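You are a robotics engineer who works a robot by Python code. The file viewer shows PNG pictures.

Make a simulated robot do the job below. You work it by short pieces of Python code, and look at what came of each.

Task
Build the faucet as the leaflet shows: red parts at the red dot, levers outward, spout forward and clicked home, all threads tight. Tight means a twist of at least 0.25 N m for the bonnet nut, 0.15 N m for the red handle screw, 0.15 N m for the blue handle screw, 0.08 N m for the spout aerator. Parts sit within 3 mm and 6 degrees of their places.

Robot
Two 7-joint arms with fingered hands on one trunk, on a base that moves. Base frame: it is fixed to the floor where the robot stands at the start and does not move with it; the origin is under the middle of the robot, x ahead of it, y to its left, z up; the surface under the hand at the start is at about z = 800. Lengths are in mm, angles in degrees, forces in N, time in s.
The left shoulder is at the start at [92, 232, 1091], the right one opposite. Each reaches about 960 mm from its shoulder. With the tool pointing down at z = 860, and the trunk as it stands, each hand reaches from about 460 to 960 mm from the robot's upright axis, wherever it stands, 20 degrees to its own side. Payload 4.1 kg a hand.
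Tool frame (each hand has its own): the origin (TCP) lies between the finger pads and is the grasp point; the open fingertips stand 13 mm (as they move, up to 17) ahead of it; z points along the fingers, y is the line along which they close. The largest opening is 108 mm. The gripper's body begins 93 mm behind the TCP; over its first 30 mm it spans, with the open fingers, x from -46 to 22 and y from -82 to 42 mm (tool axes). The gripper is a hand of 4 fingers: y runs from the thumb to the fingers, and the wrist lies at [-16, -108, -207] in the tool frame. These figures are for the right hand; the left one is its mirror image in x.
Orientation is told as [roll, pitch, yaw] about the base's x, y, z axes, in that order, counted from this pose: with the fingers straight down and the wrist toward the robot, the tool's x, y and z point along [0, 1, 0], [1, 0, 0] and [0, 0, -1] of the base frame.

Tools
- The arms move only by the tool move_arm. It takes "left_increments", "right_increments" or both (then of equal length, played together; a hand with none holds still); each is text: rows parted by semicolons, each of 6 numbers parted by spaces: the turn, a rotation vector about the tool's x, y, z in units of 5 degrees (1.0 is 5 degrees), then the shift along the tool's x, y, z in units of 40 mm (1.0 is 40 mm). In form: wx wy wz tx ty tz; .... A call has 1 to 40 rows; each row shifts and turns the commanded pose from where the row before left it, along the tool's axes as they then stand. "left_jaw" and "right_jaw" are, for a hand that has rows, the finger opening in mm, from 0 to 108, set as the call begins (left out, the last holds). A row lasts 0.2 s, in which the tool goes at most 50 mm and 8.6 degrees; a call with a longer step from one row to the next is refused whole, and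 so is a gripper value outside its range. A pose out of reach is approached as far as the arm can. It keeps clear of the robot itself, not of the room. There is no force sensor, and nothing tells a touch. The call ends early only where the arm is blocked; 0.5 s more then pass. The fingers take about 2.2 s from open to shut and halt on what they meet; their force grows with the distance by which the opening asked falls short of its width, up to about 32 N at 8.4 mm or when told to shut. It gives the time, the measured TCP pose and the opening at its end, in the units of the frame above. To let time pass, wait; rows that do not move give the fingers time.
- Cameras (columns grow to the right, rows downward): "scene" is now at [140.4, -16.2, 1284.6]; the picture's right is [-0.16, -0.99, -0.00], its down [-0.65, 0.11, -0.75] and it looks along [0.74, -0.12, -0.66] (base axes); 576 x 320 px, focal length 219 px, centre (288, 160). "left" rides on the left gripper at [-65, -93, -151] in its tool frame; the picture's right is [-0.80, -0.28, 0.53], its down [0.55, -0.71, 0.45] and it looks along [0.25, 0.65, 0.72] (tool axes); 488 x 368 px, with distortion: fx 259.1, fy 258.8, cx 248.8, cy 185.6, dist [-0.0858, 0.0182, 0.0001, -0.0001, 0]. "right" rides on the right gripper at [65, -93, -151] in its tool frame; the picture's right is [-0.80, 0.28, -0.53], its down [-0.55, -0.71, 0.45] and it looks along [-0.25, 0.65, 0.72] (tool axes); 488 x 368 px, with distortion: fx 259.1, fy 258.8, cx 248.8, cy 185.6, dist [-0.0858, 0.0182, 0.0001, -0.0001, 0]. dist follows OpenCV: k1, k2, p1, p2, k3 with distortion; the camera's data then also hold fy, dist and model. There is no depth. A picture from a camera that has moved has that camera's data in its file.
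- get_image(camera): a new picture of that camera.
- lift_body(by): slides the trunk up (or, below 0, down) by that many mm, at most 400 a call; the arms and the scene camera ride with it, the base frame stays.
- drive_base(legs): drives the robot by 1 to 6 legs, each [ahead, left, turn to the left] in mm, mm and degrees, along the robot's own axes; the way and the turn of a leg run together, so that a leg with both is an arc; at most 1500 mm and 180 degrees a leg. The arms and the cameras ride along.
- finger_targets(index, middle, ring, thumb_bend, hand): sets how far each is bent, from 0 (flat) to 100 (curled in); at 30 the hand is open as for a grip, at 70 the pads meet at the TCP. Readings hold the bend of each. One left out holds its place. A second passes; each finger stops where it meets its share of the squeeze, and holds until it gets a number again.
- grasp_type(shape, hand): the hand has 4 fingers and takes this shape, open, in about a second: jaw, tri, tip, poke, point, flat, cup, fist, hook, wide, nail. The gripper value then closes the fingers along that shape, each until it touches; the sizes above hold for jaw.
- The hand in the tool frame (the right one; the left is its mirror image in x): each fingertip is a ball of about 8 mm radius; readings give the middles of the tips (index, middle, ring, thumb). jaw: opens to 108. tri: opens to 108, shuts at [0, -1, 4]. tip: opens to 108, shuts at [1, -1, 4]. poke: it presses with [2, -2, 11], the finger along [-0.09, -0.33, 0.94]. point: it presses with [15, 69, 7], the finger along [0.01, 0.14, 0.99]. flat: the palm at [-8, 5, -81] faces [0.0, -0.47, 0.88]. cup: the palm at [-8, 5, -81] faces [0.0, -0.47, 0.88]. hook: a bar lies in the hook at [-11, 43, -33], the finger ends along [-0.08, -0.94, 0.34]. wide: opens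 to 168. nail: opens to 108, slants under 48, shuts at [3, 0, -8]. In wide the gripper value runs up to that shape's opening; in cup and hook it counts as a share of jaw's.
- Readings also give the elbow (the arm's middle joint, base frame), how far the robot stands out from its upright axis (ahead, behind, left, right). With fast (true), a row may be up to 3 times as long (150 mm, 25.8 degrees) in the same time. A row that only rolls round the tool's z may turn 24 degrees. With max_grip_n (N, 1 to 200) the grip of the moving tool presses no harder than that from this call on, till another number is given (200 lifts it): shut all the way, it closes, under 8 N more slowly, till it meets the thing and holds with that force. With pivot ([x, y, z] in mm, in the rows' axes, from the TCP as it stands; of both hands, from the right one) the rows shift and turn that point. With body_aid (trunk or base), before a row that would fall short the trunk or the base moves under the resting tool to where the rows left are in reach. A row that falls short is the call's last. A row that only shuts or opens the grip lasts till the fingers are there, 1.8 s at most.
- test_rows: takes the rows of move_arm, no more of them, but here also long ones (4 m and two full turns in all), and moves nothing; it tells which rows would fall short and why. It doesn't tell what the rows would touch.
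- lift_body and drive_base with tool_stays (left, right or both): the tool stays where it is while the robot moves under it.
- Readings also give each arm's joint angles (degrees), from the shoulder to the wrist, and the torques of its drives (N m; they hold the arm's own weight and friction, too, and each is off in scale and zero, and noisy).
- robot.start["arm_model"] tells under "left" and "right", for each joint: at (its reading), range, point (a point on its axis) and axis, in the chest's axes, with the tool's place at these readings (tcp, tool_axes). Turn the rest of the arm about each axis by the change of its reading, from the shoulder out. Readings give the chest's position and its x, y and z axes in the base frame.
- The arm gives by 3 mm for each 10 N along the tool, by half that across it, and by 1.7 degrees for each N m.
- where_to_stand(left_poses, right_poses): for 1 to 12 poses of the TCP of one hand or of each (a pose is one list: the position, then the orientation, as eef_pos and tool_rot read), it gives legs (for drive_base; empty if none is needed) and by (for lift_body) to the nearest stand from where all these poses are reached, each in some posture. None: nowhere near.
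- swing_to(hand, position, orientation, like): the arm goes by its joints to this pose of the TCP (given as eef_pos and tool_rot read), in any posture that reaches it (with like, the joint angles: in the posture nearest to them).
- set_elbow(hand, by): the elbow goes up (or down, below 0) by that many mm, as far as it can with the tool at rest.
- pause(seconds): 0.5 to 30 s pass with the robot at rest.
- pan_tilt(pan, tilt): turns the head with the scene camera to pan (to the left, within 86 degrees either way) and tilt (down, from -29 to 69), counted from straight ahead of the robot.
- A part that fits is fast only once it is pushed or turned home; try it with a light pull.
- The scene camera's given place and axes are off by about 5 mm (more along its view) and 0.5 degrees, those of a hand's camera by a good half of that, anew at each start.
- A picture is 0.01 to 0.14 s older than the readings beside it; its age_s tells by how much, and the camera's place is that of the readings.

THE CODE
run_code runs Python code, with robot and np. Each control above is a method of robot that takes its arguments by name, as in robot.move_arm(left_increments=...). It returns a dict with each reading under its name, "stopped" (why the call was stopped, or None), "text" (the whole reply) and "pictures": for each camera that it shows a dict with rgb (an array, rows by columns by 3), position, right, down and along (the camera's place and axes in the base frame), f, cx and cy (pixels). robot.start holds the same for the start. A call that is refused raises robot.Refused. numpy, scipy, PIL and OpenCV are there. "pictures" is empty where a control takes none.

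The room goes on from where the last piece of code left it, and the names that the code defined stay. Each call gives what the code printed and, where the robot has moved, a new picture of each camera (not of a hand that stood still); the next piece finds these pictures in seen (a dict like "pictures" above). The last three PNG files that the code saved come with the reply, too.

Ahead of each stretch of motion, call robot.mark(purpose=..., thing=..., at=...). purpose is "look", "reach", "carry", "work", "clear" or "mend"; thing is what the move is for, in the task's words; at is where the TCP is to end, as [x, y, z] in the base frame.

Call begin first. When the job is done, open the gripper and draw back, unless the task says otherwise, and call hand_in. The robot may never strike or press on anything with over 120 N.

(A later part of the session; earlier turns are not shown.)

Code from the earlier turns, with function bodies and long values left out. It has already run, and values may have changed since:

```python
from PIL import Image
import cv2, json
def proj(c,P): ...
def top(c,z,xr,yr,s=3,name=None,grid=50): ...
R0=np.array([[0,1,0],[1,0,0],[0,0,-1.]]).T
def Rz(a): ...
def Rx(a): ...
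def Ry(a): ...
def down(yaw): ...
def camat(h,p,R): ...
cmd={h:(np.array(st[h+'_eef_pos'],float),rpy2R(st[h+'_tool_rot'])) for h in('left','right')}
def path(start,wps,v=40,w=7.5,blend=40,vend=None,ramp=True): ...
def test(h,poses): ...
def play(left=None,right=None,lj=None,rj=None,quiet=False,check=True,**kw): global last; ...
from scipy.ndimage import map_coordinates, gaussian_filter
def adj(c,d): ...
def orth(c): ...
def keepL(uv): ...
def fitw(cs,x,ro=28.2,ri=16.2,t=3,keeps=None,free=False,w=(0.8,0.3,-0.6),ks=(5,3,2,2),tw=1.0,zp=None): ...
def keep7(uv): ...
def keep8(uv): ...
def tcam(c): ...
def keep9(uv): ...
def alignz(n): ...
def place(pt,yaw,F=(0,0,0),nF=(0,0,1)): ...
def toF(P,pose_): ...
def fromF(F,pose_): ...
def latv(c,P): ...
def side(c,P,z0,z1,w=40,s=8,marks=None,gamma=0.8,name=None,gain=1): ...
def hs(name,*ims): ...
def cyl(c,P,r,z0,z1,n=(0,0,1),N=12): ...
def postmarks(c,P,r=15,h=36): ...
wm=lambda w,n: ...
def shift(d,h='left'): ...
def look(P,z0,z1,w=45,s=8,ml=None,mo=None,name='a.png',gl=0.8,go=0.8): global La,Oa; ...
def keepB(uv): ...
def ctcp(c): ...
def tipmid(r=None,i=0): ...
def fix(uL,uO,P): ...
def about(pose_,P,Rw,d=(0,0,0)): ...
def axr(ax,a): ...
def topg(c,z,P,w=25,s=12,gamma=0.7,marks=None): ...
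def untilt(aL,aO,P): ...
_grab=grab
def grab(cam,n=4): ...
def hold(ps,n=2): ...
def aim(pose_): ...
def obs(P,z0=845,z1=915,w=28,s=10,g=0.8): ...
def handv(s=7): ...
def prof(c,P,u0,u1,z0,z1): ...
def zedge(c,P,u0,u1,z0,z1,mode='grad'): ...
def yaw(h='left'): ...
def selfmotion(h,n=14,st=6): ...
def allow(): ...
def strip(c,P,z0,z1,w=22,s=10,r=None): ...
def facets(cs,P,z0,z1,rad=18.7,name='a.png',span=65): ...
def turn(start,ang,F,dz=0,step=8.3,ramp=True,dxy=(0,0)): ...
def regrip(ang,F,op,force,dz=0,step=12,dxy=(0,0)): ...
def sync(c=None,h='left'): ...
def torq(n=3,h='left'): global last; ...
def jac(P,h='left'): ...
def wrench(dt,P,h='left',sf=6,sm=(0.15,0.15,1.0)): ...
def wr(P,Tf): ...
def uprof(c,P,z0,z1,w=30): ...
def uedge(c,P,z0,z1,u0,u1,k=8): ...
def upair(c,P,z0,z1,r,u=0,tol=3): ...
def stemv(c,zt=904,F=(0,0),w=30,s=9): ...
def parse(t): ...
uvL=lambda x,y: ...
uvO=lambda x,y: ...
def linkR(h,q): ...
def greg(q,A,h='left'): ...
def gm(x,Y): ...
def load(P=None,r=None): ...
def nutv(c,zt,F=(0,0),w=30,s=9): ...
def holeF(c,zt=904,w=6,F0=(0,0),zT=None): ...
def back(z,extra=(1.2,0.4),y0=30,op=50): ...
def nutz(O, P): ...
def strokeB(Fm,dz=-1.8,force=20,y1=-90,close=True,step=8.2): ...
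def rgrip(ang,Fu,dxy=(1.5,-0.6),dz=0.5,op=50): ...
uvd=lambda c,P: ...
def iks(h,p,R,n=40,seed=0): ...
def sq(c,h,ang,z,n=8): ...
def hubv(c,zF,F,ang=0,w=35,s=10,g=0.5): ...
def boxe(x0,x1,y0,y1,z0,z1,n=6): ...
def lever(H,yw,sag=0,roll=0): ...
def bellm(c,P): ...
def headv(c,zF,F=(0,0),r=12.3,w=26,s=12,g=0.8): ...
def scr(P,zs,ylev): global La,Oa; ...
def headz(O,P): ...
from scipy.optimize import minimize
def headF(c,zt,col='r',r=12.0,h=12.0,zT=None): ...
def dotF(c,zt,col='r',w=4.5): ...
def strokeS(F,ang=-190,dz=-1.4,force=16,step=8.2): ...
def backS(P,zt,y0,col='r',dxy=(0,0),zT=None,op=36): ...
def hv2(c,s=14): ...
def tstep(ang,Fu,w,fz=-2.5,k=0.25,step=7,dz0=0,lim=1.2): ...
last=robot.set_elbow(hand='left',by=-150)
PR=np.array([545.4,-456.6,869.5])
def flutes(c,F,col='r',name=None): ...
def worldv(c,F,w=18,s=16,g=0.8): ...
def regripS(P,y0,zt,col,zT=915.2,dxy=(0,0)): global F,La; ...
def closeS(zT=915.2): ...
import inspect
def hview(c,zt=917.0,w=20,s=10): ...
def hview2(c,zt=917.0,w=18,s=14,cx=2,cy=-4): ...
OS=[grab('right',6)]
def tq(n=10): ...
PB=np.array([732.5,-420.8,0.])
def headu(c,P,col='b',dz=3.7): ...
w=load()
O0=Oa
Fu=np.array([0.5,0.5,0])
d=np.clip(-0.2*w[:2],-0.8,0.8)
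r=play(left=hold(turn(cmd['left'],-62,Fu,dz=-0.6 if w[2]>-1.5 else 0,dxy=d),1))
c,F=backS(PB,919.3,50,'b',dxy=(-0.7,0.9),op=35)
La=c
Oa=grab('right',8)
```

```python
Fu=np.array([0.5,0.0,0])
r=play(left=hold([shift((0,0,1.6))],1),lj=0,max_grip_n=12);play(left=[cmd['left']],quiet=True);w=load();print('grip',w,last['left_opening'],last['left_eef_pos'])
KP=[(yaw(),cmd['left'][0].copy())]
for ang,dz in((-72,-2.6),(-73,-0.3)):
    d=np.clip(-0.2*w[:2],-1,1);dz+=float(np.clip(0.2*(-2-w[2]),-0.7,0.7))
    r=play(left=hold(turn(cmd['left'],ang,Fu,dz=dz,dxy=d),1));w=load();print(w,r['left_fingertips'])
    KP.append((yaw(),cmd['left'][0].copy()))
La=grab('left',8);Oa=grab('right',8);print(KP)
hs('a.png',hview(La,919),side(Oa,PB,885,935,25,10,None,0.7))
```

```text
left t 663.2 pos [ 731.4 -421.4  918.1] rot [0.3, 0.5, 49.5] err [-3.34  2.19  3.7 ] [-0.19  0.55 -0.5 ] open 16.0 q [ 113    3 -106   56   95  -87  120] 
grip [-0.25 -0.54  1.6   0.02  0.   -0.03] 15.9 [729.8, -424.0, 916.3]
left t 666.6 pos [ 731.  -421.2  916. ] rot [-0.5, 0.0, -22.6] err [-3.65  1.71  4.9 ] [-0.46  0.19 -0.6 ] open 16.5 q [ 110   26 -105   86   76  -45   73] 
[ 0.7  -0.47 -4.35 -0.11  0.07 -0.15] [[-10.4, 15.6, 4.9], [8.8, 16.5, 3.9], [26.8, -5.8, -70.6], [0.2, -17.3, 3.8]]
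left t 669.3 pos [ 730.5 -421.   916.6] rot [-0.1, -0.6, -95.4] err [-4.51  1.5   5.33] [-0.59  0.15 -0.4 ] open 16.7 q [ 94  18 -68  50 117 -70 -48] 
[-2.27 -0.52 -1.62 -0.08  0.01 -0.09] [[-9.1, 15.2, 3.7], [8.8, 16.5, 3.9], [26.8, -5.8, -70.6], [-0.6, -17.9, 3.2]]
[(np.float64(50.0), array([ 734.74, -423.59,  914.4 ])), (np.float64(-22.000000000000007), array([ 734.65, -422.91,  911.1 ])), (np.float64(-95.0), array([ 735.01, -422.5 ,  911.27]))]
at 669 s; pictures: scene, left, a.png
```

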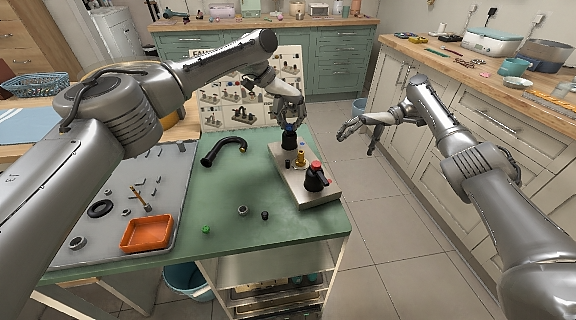

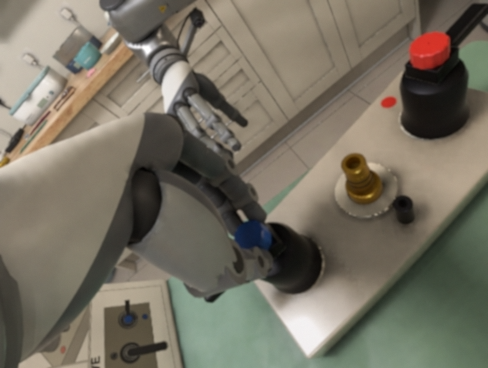

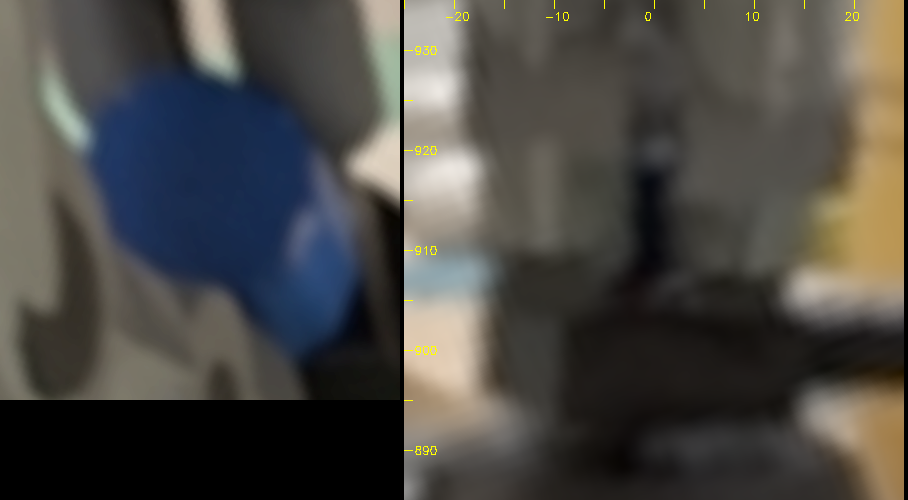

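```python
KY=np.array([-95,-22,50.]);KB=np.array([[735.4,-422.4,911.2],[734.6,-422.8,911.5],[734.75,-423.5,914.4]])
def kp(y,dz=0): return (np.array([np.interp(y,KY,KB[:,j]) for j in range(3)])+[0,0,dz],down(y))
def ramp_t(n):
    w=np.ones(n);w[0]=w[-1]=0.5;return np.cumsum(w)/w.sum()
def backB(y0=50):
    global La,Oa
    ys=yaw();play(left=[cmd['left']],lj=35,quiet=True)
    ps=[kp(ys+(y0-ys)*k,2.0*np.sin(np.pi*k)) for k in ramp_t(int(np.ceil((y0-ys)/14))+1)]
    r=play(left=hold(ps,1),fast=True,quiet=True);La=grab('left',8);Oa=grab('right',8)
    F,F0,q=dotF(La,ZT,'b');print('back',r['left_eef_pos'],'head F',F,F0,round(float(q),1),load()[:3]);return F
def fwdB(y1=-95,force=12):
    play(left=hold([cmd['left']],1),lj=0,max_grip_n=force,quiet=True);w=load();print('grip',w[[0,1,2,5]],last['left_opening'])
    ys=yaw();ps=[kp(ys+(y1-ys)*k) for k in ramp_t(int(np.ceil((ys-y1)/8.2))+1)]
    r=play(left=hold(ps,1),quiet=True);w=load();print('end',r['left_eef_pos'],w[[0,1,2,5]],[t[:2] for i,t in enumerate(r['left_fingertips']) if i!=2]);return w
TSb=207;ZT=918.8;ims=[]
for i in range(2):
    F=backB();ims.append(side(Oa,PB,890,930,25,10,None,0.7))
    if np.hypot(*(F[:2]-[0.8,0]))>3: print('off');break
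    w=fwdB();TSb+=145;ZT-=0.55
    if np.hypot(*w[:2])>6:break
print(TSb);hs('a.png',*ims)
```

```text
back [730.3, -422.9, 918.5] head F [ 2.46  0.76 -0.14] [ 2.76  0.16 -0.14] -14.2 [-0.66 -0.3   0.27]
grip [-0.63 -1.18  1.45  0.03] 21.7
end [730.1, -421.5, 915.9] [-1.1  -0.59 -3.3   0.05] [[-10.3, 16.2], [8.7, 16.0], [-0.3, -18.4]]
back [728.8, -423.1, 918.3] head F [ 2.24 -0.01  0.61] [ 2.24 -0.76  0.61] -11.6 [ 0.39  0.07 -0.49]
grip [-0.36 -0.66  1.59  0.04] 18.8
end [731.6, -420.0, 915.5] [ 1.53 -2.85 -2.87 -0.01] [[-9.9, 17.6], [10.2, 17.0], [-0.7, -16.1]]
497
at 691 s; pictures: scene, a.png
```

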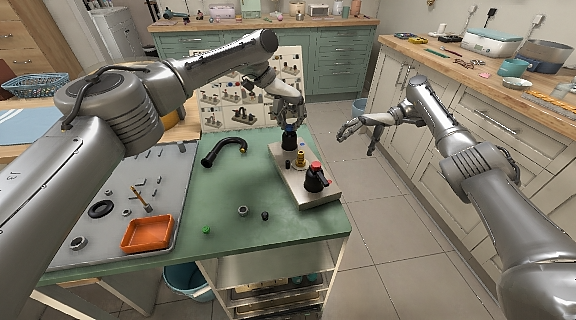

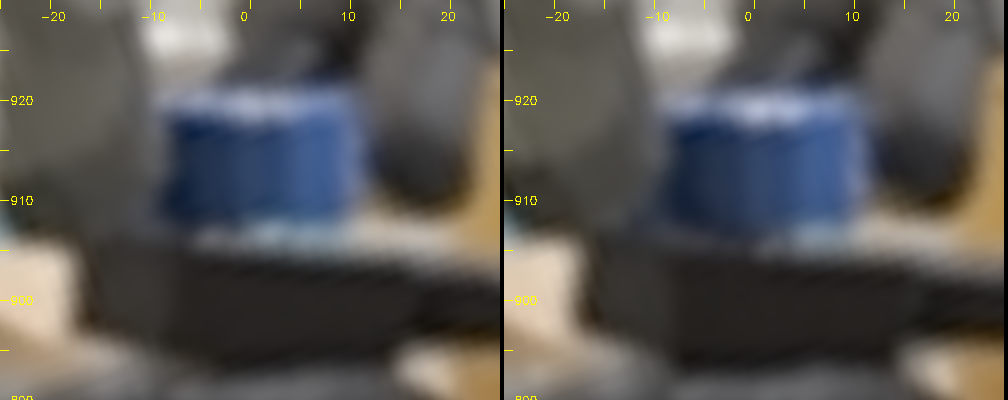

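```python
KB[2]=[735.3,-422.9,912.6];KB[0]=[735.3,-422.8,911.3];ims=[]
for i in range(2):
    F=backB();ims.append(side(Oa,PB,890,930,45,8,None,0.7))
    if np.hypot(*(F[:2]-[0.8,0]))>3: print('off');break
    w=fwdB();TSb+=145;ZT-=0.55
    if np.hypot(*w[:2])>6:break
print(TSb);hs('a.png',*ims)
```

```text
back [731.5, -420.9, 915.9] head F [ 0.38 -0.06  1.01] [ 0.53 -0.66  1.01] -10.6 [ 0.11 -0.15 -0.26]
grip [ 0.46 -0.62  1.03 -0.03] 17.2
end [734.8, -423.0, 916.0] [-12.68   3.79  -0.72  -0.23] [[-8.7, 16.3], [9.4, 11.8], [-0.3, -17.5]]
642
at 701 s; pictures: scene, left, a.png
```

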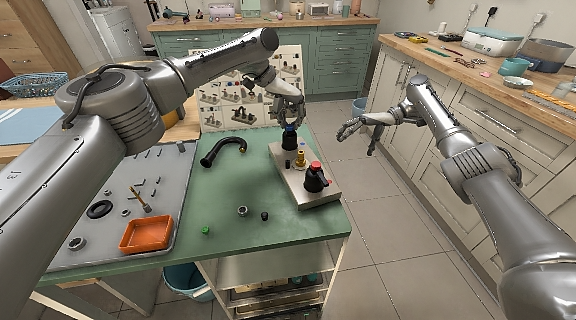

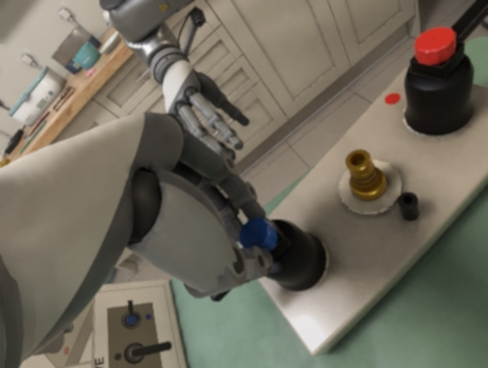

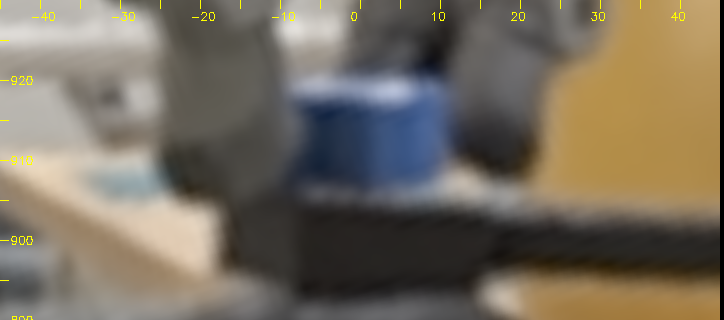

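```python
L0=grab('left',6);O0=grab('right',6)
KB[0][2]+=1.0;KB[1][2]+=0.5
F=backB()
print('O bell',upair(Oa,PB,865,880,23.3,0,3))
hs('a.png',side(O0,PB,885,930,30,11,None,0.6),side(Oa,PB,885,930,30,11,None,0.6))
hs('b.png',top(La,903.3,(690,810),(-470,-370),6,grid=20),hview(L0,ZT),hview(La,ZT))
```

```text
back [730.7, -422.5, 915.7] head F [-0.73 -0.93  1.32] [-0.88 -1.83  1.32] -13.5 [ 0.21 -0.16 -0.53]
O bell (-24.2, 23.5, -0.35)
at 706 s; pictures: scene, left, a.png, b.png
```

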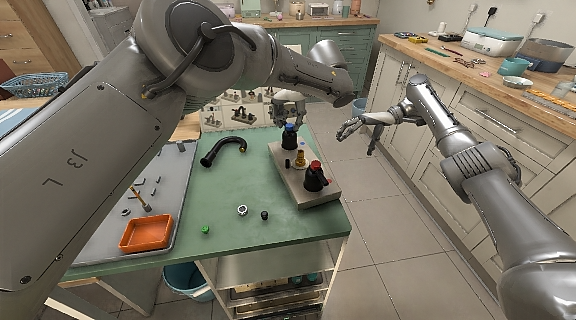

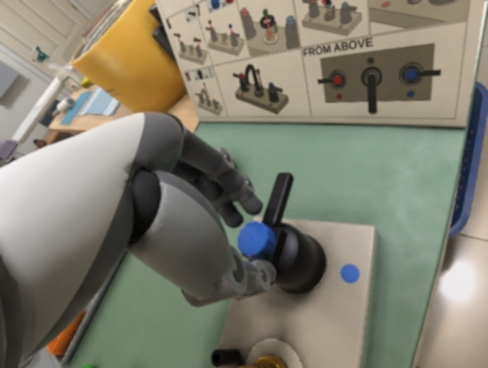

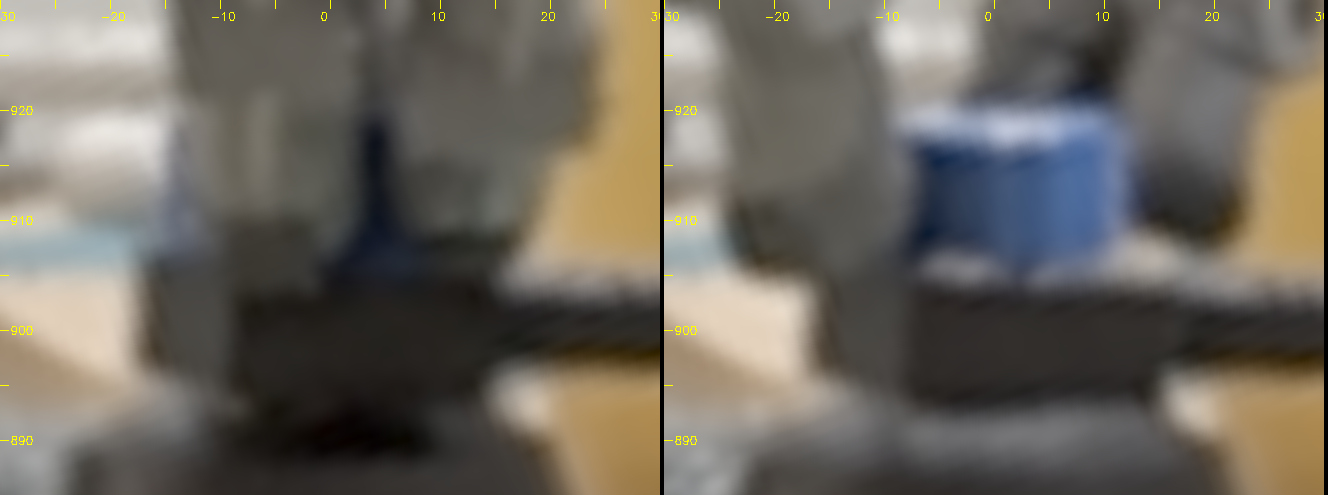

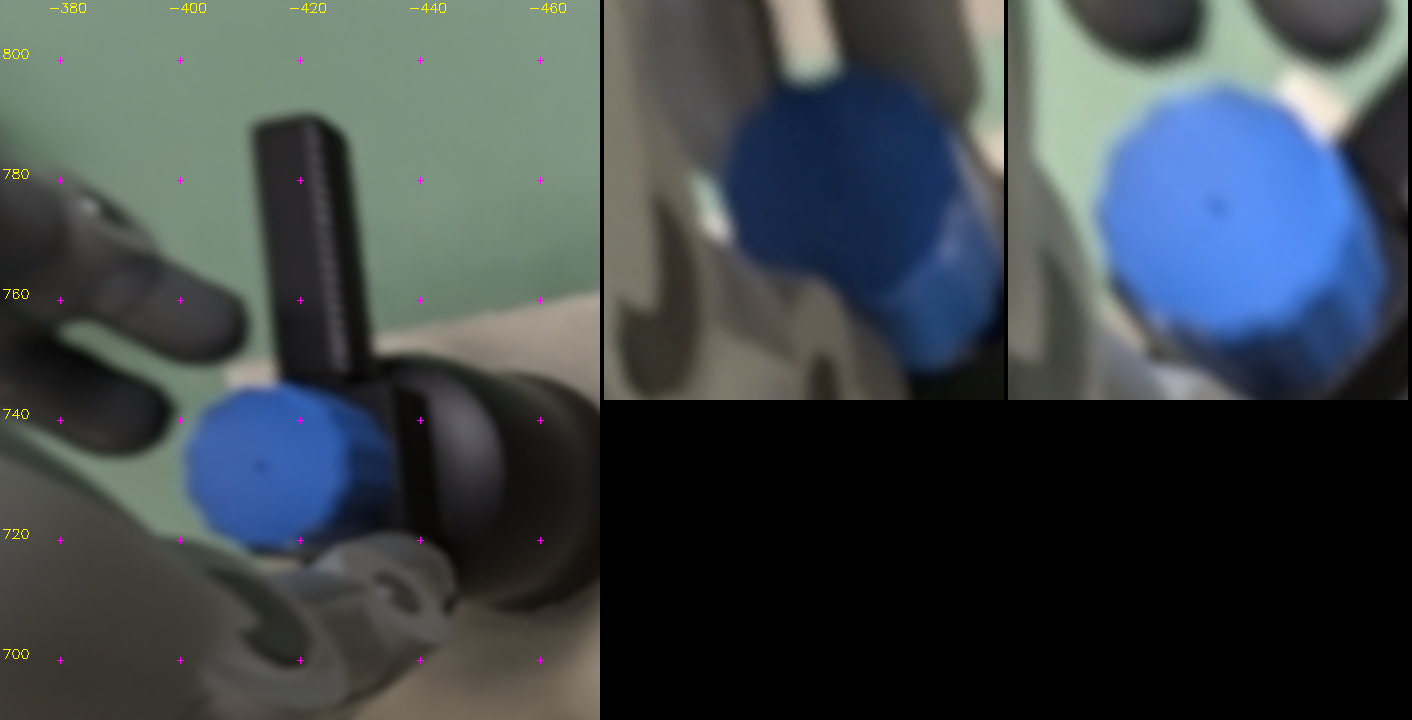

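```python
KB[2]=[735.0,-423.4,913.6];ims=[]
def fwdB(y1=-85,force=12):
    play(left=hold([kp(yaw())],1),lj=0,max_grip_n=force,quiet=True);w=load();print('grip',w[[0,1,2,5]],last['left_opening'])
    ys=yaw();ps=[kp(ys+(y1-ys)*k) for k in ramp_t(int(np.ceil((ys-y1)/8.2))+1)]
    r=play(left=hold(ps,1),quiet=True);w=load();print('end',r['left_eef_pos'],w[[0,1,2,5]],[t[:2] for i,t in enumerate(r['left_fingertips']) if i!=2]);return w
w=fwdB();TSb+=135;ZT-=0.5
L0=grab('left',6);O0=grab('right',6)
F=backB()
hs('a.png',side(O0,PB,885,930,30,11,None,0.6),side(Oa,PB,885,930,30,11,None,0.6))
hs('b.png',top(La,903.3,(690,810),(-470,-370),6,grid=20),hview(L0,ZT),hview(La,ZT))
```

```text
grip [-0.33 -0.74 -0.55  0.1 ] 18.9
end [733.2, -422.8, 917.0] [-5.71  2.91 -4.62 -0.07] [[-10.0, 16.7], [10.4, 14.9], [0.2, -17.3]]
back [729.6, -422.1, 917.0] head F [ 1.71 -1.07 -0.51] [ 1.26 -1.82 -0.51] -10.9 [-0.05 -0.06 -0.48]
at 715 s; pictures: scene, a.png, b.png
```

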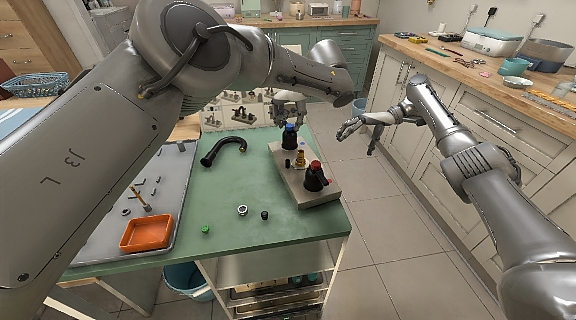

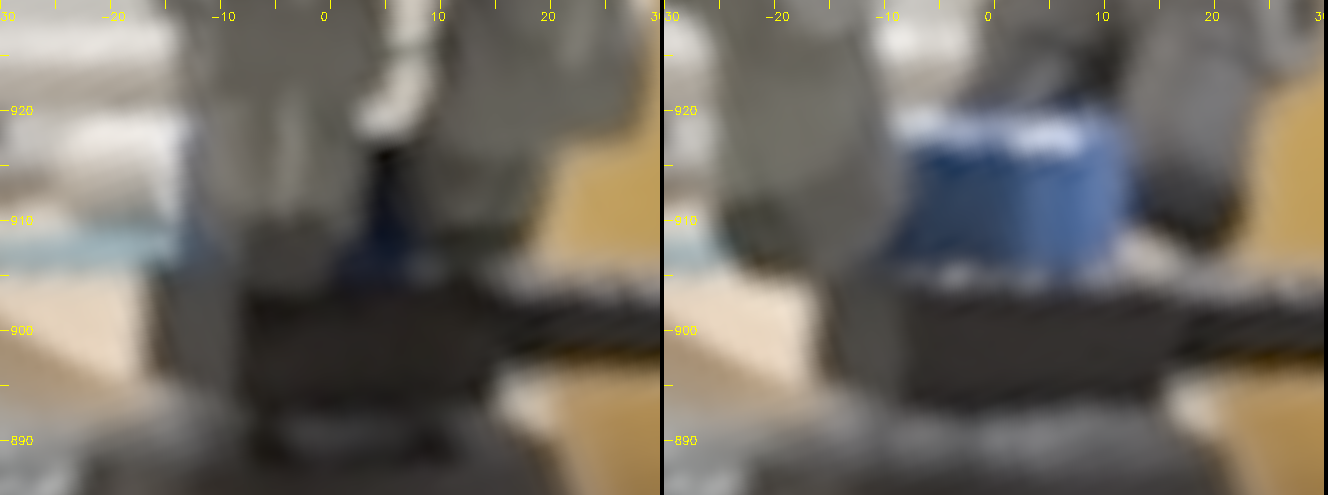

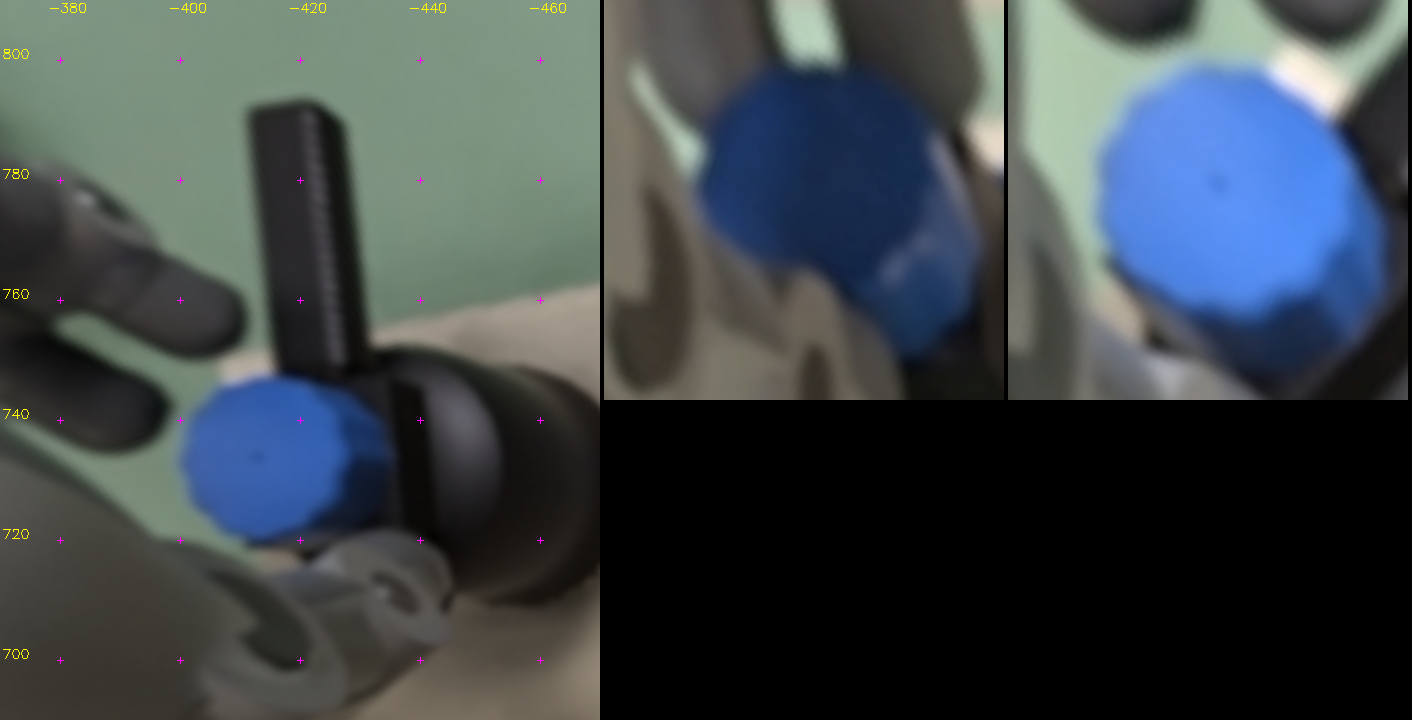

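```python
KB[0][2]+=0.6;KB[2]=[735.3,-423.3,913.2]
P0=hview(La,ZT);Op=Oa
w=fwdB(-80);TSb+=130;ZT-=0.5
L0=grab('left',6);O0=grab('right',6)
F=backB()
hs('a.png',side(Op,PB,885,930,30,11,None,0.6),side(Oa,PB,885,930,30,11,None,0.6))
hs('b.png',top(La,903.3,(690,810),(-470,-370),6,grid=20),hview(L0,ZT),hview(La,ZT))
```

```text
grip [-0.78 -0.26 -2.93  0.08] 18.7
end [731.6, -423.4, 916.1] [-7.74  4.52 -0.65 -0.13] [[-10.0, 16.2], [10.6, 14.3], [0.2, -16.1]]
Traceback (most recent call last):
  File "code192", line 2, in dotF
    F0=headF(c,zt,col);xs=np.arange(-9,9,0.15);X,Y=np.meshgrid(xs+F0[0],xs+F0[1],indexing='ij')
  File "code188", line 4, in headF
    xs=np.arange(-32,28,0.3);X,Y=np.meshgrid(xs,xs,indexing='ij');t=tcam(c)
                                                                    ~~~~^^^
  File "code36", line 4, in tcam
    h=c['cam'];d=adj(orth(camat(h,np.zeros(3),R0)),MNT[h]);d['rgb']=c['rgb'];return d
                          ~~~~~^^^^^^^^^^^^^^^^^^
  File "code5", line 9, in camat
    c=dict(P0[h]);c['position']=np.array(p)+R@TC[h][0];M=R@TC[h][1];c['right'],c['down'],c['along']=M.T;return c
           ~~^^^
IndexError: only integers, slices (`:`), ellipsis (`...`), numpy.newaxis (`None`) and integer or boolean arrays are valid indices
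at 725 s; pictures: scene
```

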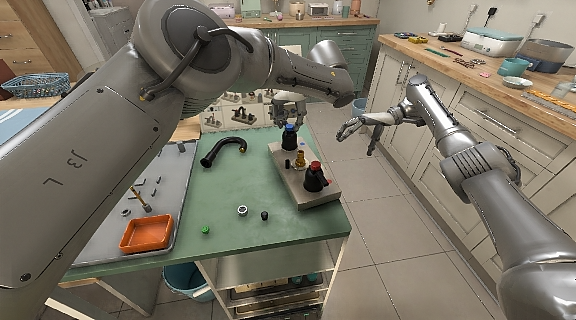

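```python
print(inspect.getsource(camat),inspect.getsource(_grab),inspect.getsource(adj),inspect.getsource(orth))
P0=robot.start['pictures'];print({k:list(v.keys()) for k,v in P0.items()})
print(dotF(La,ZT,'b'),last['left_eef_pos'])
hs('a.png',side(Op,PB,885,930,30,11,None,0.6),side(Oa,PB,885,930,30,11,None,0.6))
hs('b.png',top(La,903.3,(690,810),(-470,-370),6,grid=20),hview(L0,ZT),hview(La,ZT))
```

```text
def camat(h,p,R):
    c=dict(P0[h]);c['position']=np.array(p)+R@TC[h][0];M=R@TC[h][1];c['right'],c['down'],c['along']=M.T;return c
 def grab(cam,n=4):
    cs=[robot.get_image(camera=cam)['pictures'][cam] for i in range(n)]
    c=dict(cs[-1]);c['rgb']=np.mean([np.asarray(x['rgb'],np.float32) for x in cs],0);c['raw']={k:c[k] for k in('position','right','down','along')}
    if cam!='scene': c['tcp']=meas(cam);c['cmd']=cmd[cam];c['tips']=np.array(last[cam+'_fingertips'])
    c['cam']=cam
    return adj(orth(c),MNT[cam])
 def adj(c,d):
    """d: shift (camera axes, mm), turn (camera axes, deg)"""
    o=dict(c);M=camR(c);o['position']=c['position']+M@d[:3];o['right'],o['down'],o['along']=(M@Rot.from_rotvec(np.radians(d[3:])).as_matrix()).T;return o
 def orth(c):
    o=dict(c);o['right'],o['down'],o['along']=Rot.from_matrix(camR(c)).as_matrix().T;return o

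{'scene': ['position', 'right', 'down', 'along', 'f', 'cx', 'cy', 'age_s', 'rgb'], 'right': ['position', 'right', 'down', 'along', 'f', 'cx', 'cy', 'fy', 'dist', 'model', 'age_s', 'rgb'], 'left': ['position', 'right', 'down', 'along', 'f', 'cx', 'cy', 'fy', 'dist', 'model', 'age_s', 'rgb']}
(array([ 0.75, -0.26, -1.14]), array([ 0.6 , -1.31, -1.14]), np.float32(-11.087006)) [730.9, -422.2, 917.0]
at 725 s; pictures: a.png, b.png
```

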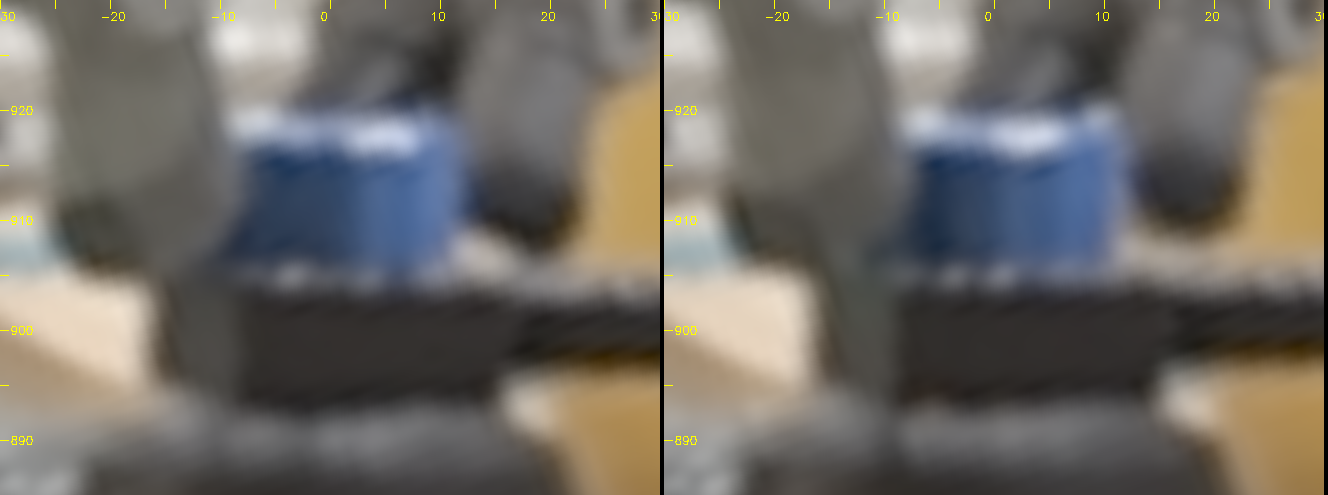

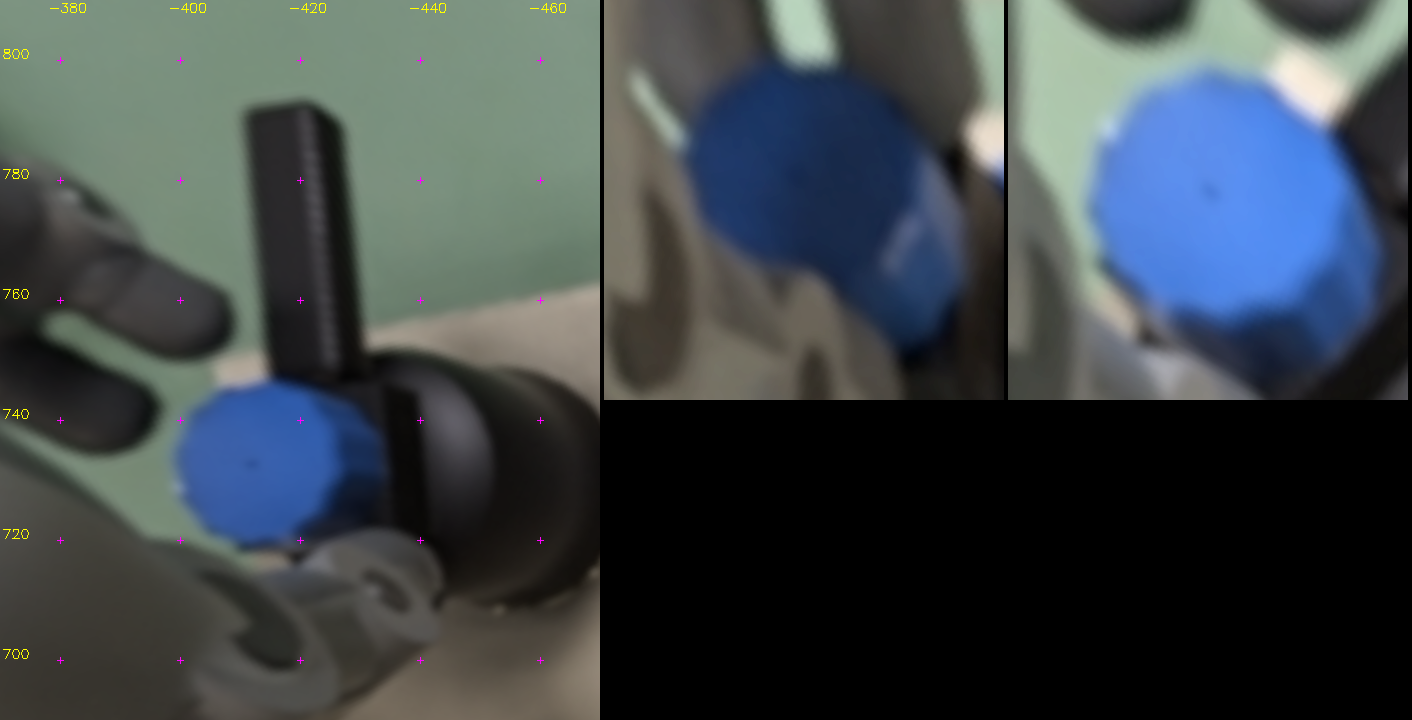

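```python
def prof(c,P,u0,u1,z0,z1):
    e,d=latv(c,P);us=np.arange(u0,u1,0.2);zs=np.arange(z0,z1,0.1);U,Z=np.meshgrid(us,zs)
    W=np.array([P[0],P[1],0])+U[...,None]*e+Z[...,None]*np.array([0,0,1.]);uv=proj(c,W).astype(np.float32)-0.5
    return zs,cv2.remap(np.asarray(c['rgb'],np.float32),uv[...,0],uv[...,1],cv2.INTER_CUBIC).mean(1)
def zed(c,P,u0,u1,z0,z1,sg):
    zs,g=prof(c,P,u0,u1,z0,z1);d=np.gradient(gaussian_filter(g.sum(1),3))*sg;i=d.argmax();m=(d>0.5*d[i])&(abs(zs-zs[i])<2);return round(float((zs[m]*d[m]).sum()/d[m].sum()),2)
for c in (Op,Oa):
    print('head top',zed(c,PB,-6,8,914,919,1),'lever top 20-28',zed(c,PB,20,28,900,907,1),'lever top 45-55',zed(c,PB,42,52,898,907,1),'bottom',zed(c,PB,42,52,890,900,-1),'bottom 22',zed(c,PB,20,26,893,900,-1))
hs('a.png',side(Op,PB,885,930,65,5.5,None,0.6),side(Oa,PB,885,930,65,5.5,None,0.6))
hs('b.png',side(OS[0],PR,885,930,65,5.5,None,0.6),side(Oa,PR,885,930,65,5.5,None,0.6))
```

```text
head top 916.41 lever top 20-28 902.96 lever top 45-55 903.2 bottom 895.73 bottom 22 895.81
head top 916.41 lever top 20-28 903.82 lever top 45-55 904.15 bottom 896.75 bottom 22 896.56
at 725 s; pictures: a.png, b.png
```

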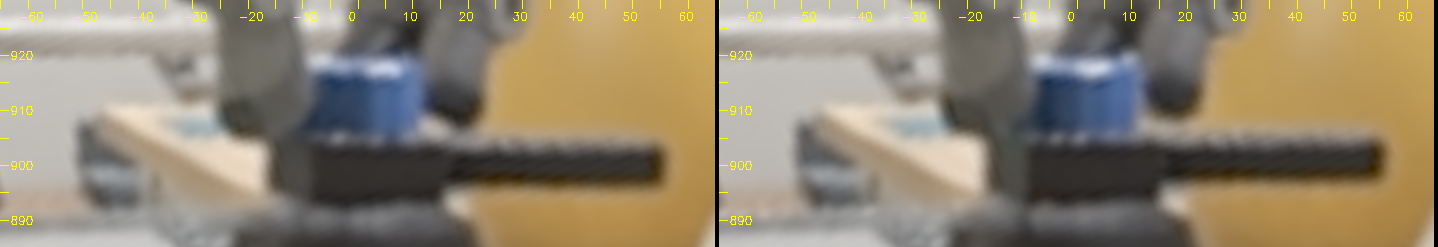

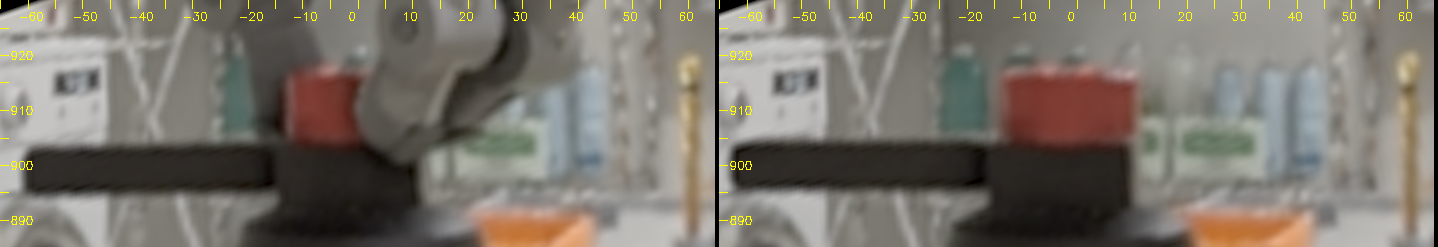

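```python
def reg(c0,c1,P,u0,u1,z0,z1):
    e,d=latv(c0,P);us=np.arange(u0,u1,0.25);zs=np.arange(z0,z1,0.25);U,Z=np.meshgrid(us,zs)
    def im(c,du,dz):
        W=np.array([P[0],P[1],0])+(U+du)[...,None]*e+(Z+dz)[...,None]*np.array([0,0,1.]);uv=proj(c,W).astype(np.float32)-0.5
        g=cv2.remap(np.asarray(c['rgb'],np.float32),uv[...,0],uv[...,1],cv2.INTER_CUBIC).astype(float);return (g-g.mean())/g.std()
    a=im(c0,0,0);o=minimize(lambda x:((im(c1,*x)-a)**2).mean(),[0.,0.],method='Nelder-Mead',options=dict(initial_simplex=[[0,0],[1,0],[0,1]],xatol=0.01));return o.x.round(2),round(o.fun,3)
print('bell foot',reg(Op,Oa,PB,-35,35,820,850));print('bell top',reg(Op,Oa,PB,15,30,880,894));print('lever',reg(Op,Oa,PB,25,62,890,907));print('head',reg(Op,Oa,PB,-6,12,912,922))
print('red bell foot',reg(Op,Oa,PR,-35,35,820,850),'red head',reg(Op,Oa,PR,-15,15,900,922))
```

```text
bell foot (array([-0.38,  0.45]), np.float64(0.005))
bell top (array([-0.4 ,  0.32]), np.float64(0.008))
lever (array([0.18, 0.95]), np.float64(0.008))
head (array([-1.03,  0.08]), np.float64(0.077))
red bell foot (array([-0.12,  0.38]), np.float64(0.016)) red head (array([-0.13,  0.19]), np.float64(0.022))
at 725 s; pictures: none, as the robot has not moved
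```

```python
KB[2]=[735.1,-423.3,913.0];Op=Oa
play(left=hold([kp(yaw())],1),lj=0,max_grip_n=14,quiet=True);w=load();print('grip',w[[0,1,2,5]],last['left_opening'])
CS=[grab('left',8)]
for y1 in (10,-30,-70):
    ys=yaw();ps=[kp(ys+(y1-ys)*k,-0.4) for k in ramp_t(6)]
    r=play(left=hold(ps,1),quiet=True);w=load();print(y1,r['left_eef_pos'],w[[0,1,2,5]],[t[:2] for i,t in enumerate(r['left_fingertips']) if i!=2]);CS.append(grab('left',8))
    if np.hypot(*w[:2])>7:break
Image.fromarray(np.vstack([np.hstack([hview2(c,916.3,s=11,cx=0,cy=-2) for c in CS]),np.hstack([hview(c,916.3,w=18,s=11) for c in CS])])).save('a.png')
```

```text
grip [ 1.33 -0.8   1.67  0.02] 20.4
10 [730.4, -421.3, 915.9] [-3.86 -3.17 -0.62 -0.04] [[-9.0, 17.2], [11.1, 12.4], [0.0, -18.2]]
-30 [731.9, -420.3, 916.0] [-9.55  0.74  2.7  -0.18] [[-9.0, 17.2], [9.8, 13.2], [-0.6, -16.4]]
at 731 s; pictures: scene, left, a.png
```

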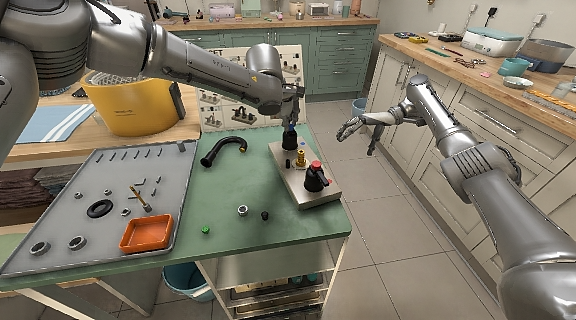

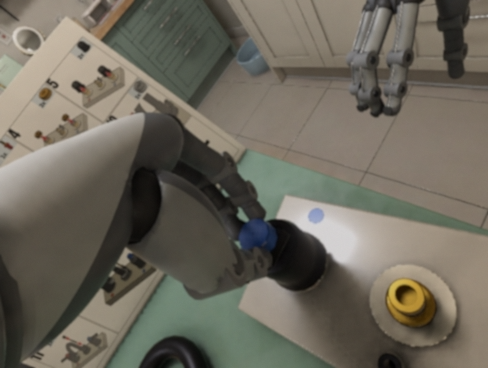

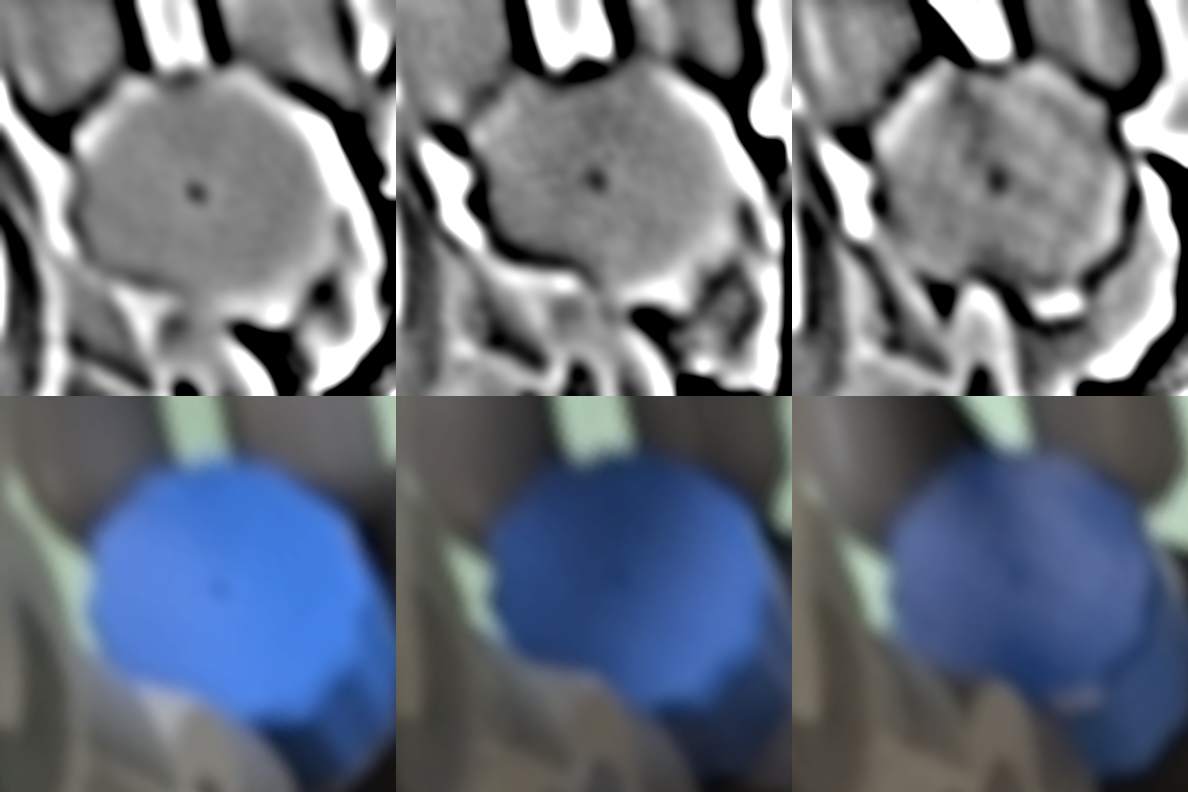

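```python
Fu=np.array([1.3,-1.5,0])
for i in range(2):
    w=tstep(-20,Fu,w,fz=-1.5,lim=1.8);CS.append(grab('left',8))
    if np.hypot(*w[:2])>10:break
Image.fromarray(np.vstack([np.hstack([hview2(c,916.3,s=11,cx=0,cy=-2) for c in CS[-3:]]),np.hstack([hview(c,916.3,w=18,s=11) for c in CS[-3:]])])).save('a.png')
```

```text
yaw -50 lag -0.9 [733.8, -420.5, 917.7] load [-7.    2.13 -1.03 -0.3   0.18 -0.3 ] j7 -0.05 open 18.9 [[-9.0, 17.2], [9.8, 12.3], [-0.6, -16.4]]
yaw -70 lag -0.9 [734.6, -422.1, 916.0] load [-0.07  0.09 -4.01 -0.1   0.06 -0.13] j7 -0.15 open 18.0 [[-10.5, 16.2], [9.8, 12.3], [1.4, -17.2]]
at 733 s; pictures: scene, left, a.png
```

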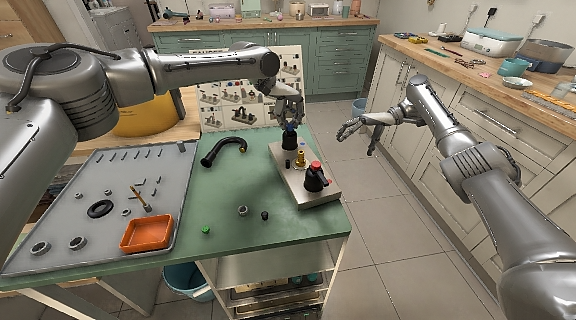

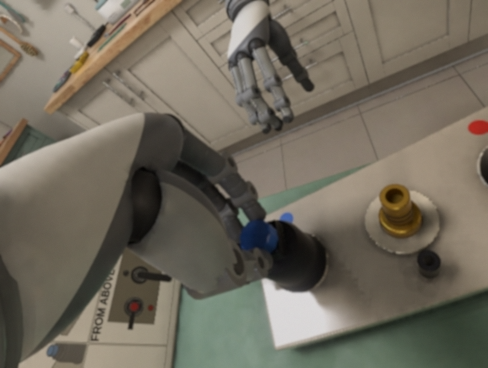

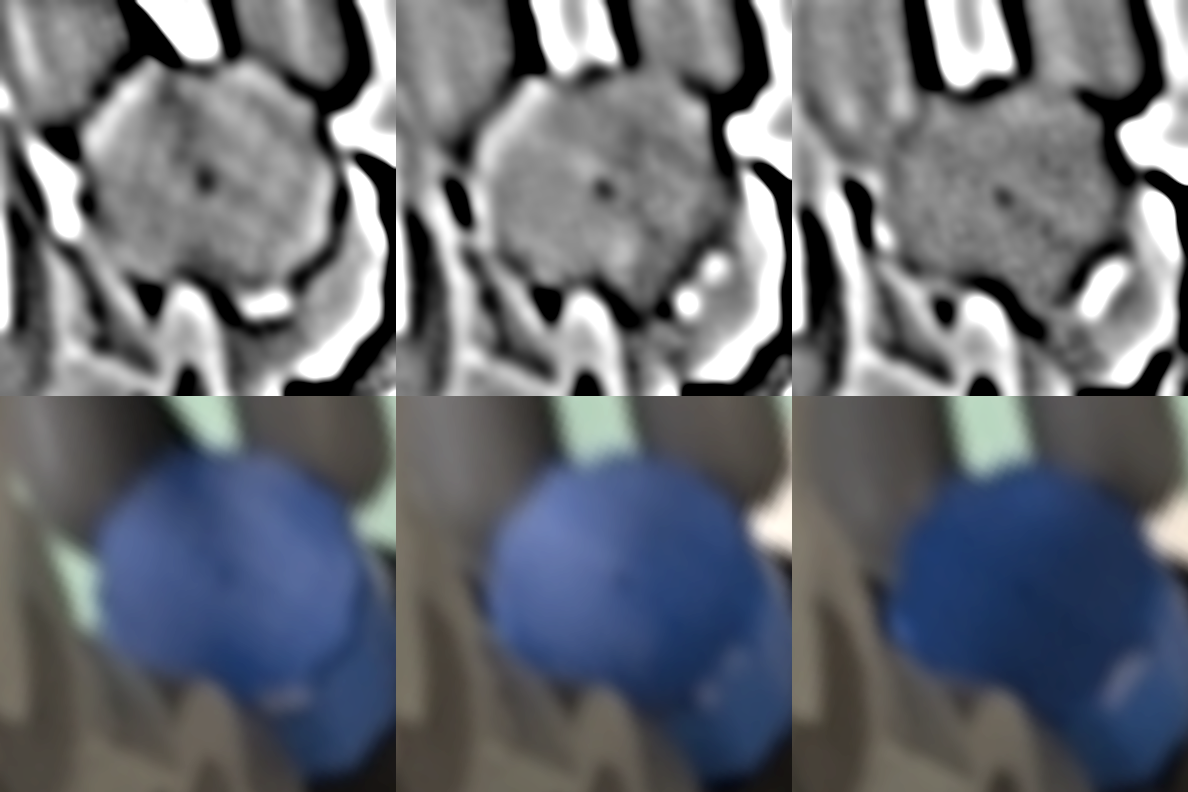

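```python
def tilt(psi,beta): return Rz(psi)@Rx(-beta)@R0
print(robot.start['arm_model']['left']['range'],last['left_joint angles'],last['chest'] if 'chest' in last else [k for k in last if 'chest' in k])
for nm,P in(('blue',(732,-422,913)),('red',(544,-456,913))):
  for beta in(55,70):
    for psi in(-70,-40,-10,20,50):
        s=iks('left',P,tilt(psi,beta),n=8)
        print(nm,beta,psi,[(round(m),q.round().astype(int).tolist(),e.round().astype(int).tolist()) for m,q,e in s[:2]])
```

```text
[[-66.0, 170.0], [-23.0, 147.0], [-147.0, 147.0], [2.0, 144.0], [-164.0, 164.0], [-115.0, 115.0], [-172.0, 172.0]] [99.3, 25.7, -85.2, 69.0, 112.1, -46.9, -12.5] ['chest position', 'chest axes']
blue 55 -70 []
blue 55 -40 [(34, [68, 11, -22, 58, 86, -73, 17], [453, -83, 953]), (25, [90, 25, -111, 47, 14, 49, 147], [477, -47, 1085])]
blue 55 -10 [(54, [84, 38, -90, 90, 45, -13, 117], [460, 46, 1080]), (41, [55, 18, -35, 90, 52, -55, 67], [418, -21, 884])]
blue 55 20 [(29, [71, 32, -75, 99, 17, -56, 143], [454, 28, 994]), (29, [48, 6, -36, 96, 7, -69, 98], [380, -85, 827])]
blue 55 50 [(24, [103, 21, -94, 85, -140, 75, -9], [467, -100, 1174]), (16, [48, -7, -37, 87, -24, -86, 119], [358, -173, 825])]
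blue 70 -70 []
blue 70 -40 [(32, [67, 9, -15, 48, 96, -74, 13], [451, -93, 949]), (24, [84, 21, -107, 37, 21, 59, 148], [474, -61, 1034])]
blue 70 -10 [(56, [70, 36, -76, 88, 46, -8, 110], [444, 58, 995]), (40, [50, 17, -31, 89, 59, -44, 64], [397, -19, 852])]
blue 70 20 [(29, [55, 26, -61, 97, -1, -47, 143], [413, 22, 891]), (26, [40, 3, -32, 96, 2, -53, 101], [339, -94, 786])]
blue 70 50 [(14, [94, 23, -108, 99, 14, -82, -158], [477, -69, 1109]), (12, [60, 14, -67, 93, -13, -84, 160], [426, -59, 892])]
red 55 -70 [(23, [86, 27, -95, 67, -11, 57, 149], [475, -28, 1073]), (14, [112, 18, -123, 62, -150, -63, -43], [454, -130, 1210])]
red 55 -40 [(33, [91, 41, -104, 101, 15, 10, 139], [456, 49, 1127]), (29, [44, 6, -24, 108, 65, -80, 47], [367, -73, 812])]
red 55 -10 [(33, [68, 37, -59, 109, -131, 44, -79], [440, 70, 994]), (22, [72, 40, -81, 122, 18, -42, 136], [441, 78, 1013])]
red 55 20 [(18, [62, 23, -73, 126, 5, -88, 145], [433, -7, 916]), (12, [28, -11, -44, 120, -15, -89, 91], [256, -172, 746])]
red 55 50 [(19, [116, 13, -111, 125, 46, -94, -144], [437, -174, 1230]), (12, [104, 14, -87, 108, -138, 103, 6], [461, -152, 1168])]
red 70 -70 [(26, [84, 24, -99, 62, 4, 65, 146], [474, -42, 1048]), (13, [102, 17, -116, 54, -151, -72, -35], [470, -118, 1151])]
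red 70 -40 [(31, [40, 8, -22, 105, 76, -71, 46], [350, -59, 795]), (27, [77, 40, -92, 96, 9, 18, 145], [449, 67, 1038])]
red 70 -10 [(35, [45, 28, -40, 107, -129, 41, -98], [374, 56, 850]), (31, [96, 40, -116, 108, -46, -32, -136], [457, 39, 1150])]
red 70 20 [(21, [50, 23, -72, 123, -13, -76, 149], [390, 10, 851]), (19, [104, 27, -123, 125, -7, -77, -146], [468, -56, 1175])]
red 70 50 [(17, [34, -6, -62, 109, -43, -97, 135], [286, -154, 758]), (10, [22, -13, -42, 125, 136, 88, -75], [223, -182, 734])]
at 733 s; pictures: none, as the robot has not moved
```

```python
robot.mark(purpose='reach',thing='blue handle screw',at=[733,-423,913])
play(left=[cmd['left']],lj=38,quiet=True)
La=grab('left',4);sync(La)
p0=cmd['left'][0]
wps=[(p0+[0,0,30],cmd['left'][1]),((730,-415,965),tilt(-30,8)),((727,-410,965),tilt(15,40))]
ps=path(cmd['left'],wps,v=40,w=8,blend=25)
ps2=path(wps[-1],[((727,-412,945),tilt(28,75))],v=40,w=8)
ps3=path(ps2[-1],[((732,-422,913),tilt(28,75)),((732,-422,913),tilt(-20,75))],v=40,w=8,blend=0)
test('left',ps);test('left',ps+ps2+ps3)
print(len(ps),len(ps2),len(ps3))
```

```text
every row is in reach
left fingertips at the last pose, as now bent (base frame): [[756.0, -414.0, 968.0], [753.0, -400.0, 957.0], [706.0, -355.0, 994.0], [701.0, -418.0, 963.0]]
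every row is in reach
left fingertips at the last pose, as now bent (base frame): [[754.0, -439.0, 921.0], [757.0, -434.0, 904.0], [748.0, -360.0, 903.0], [705.0, -415.0, 911.0]]
15 7 9
at 735 s; pictures: scene, left
```

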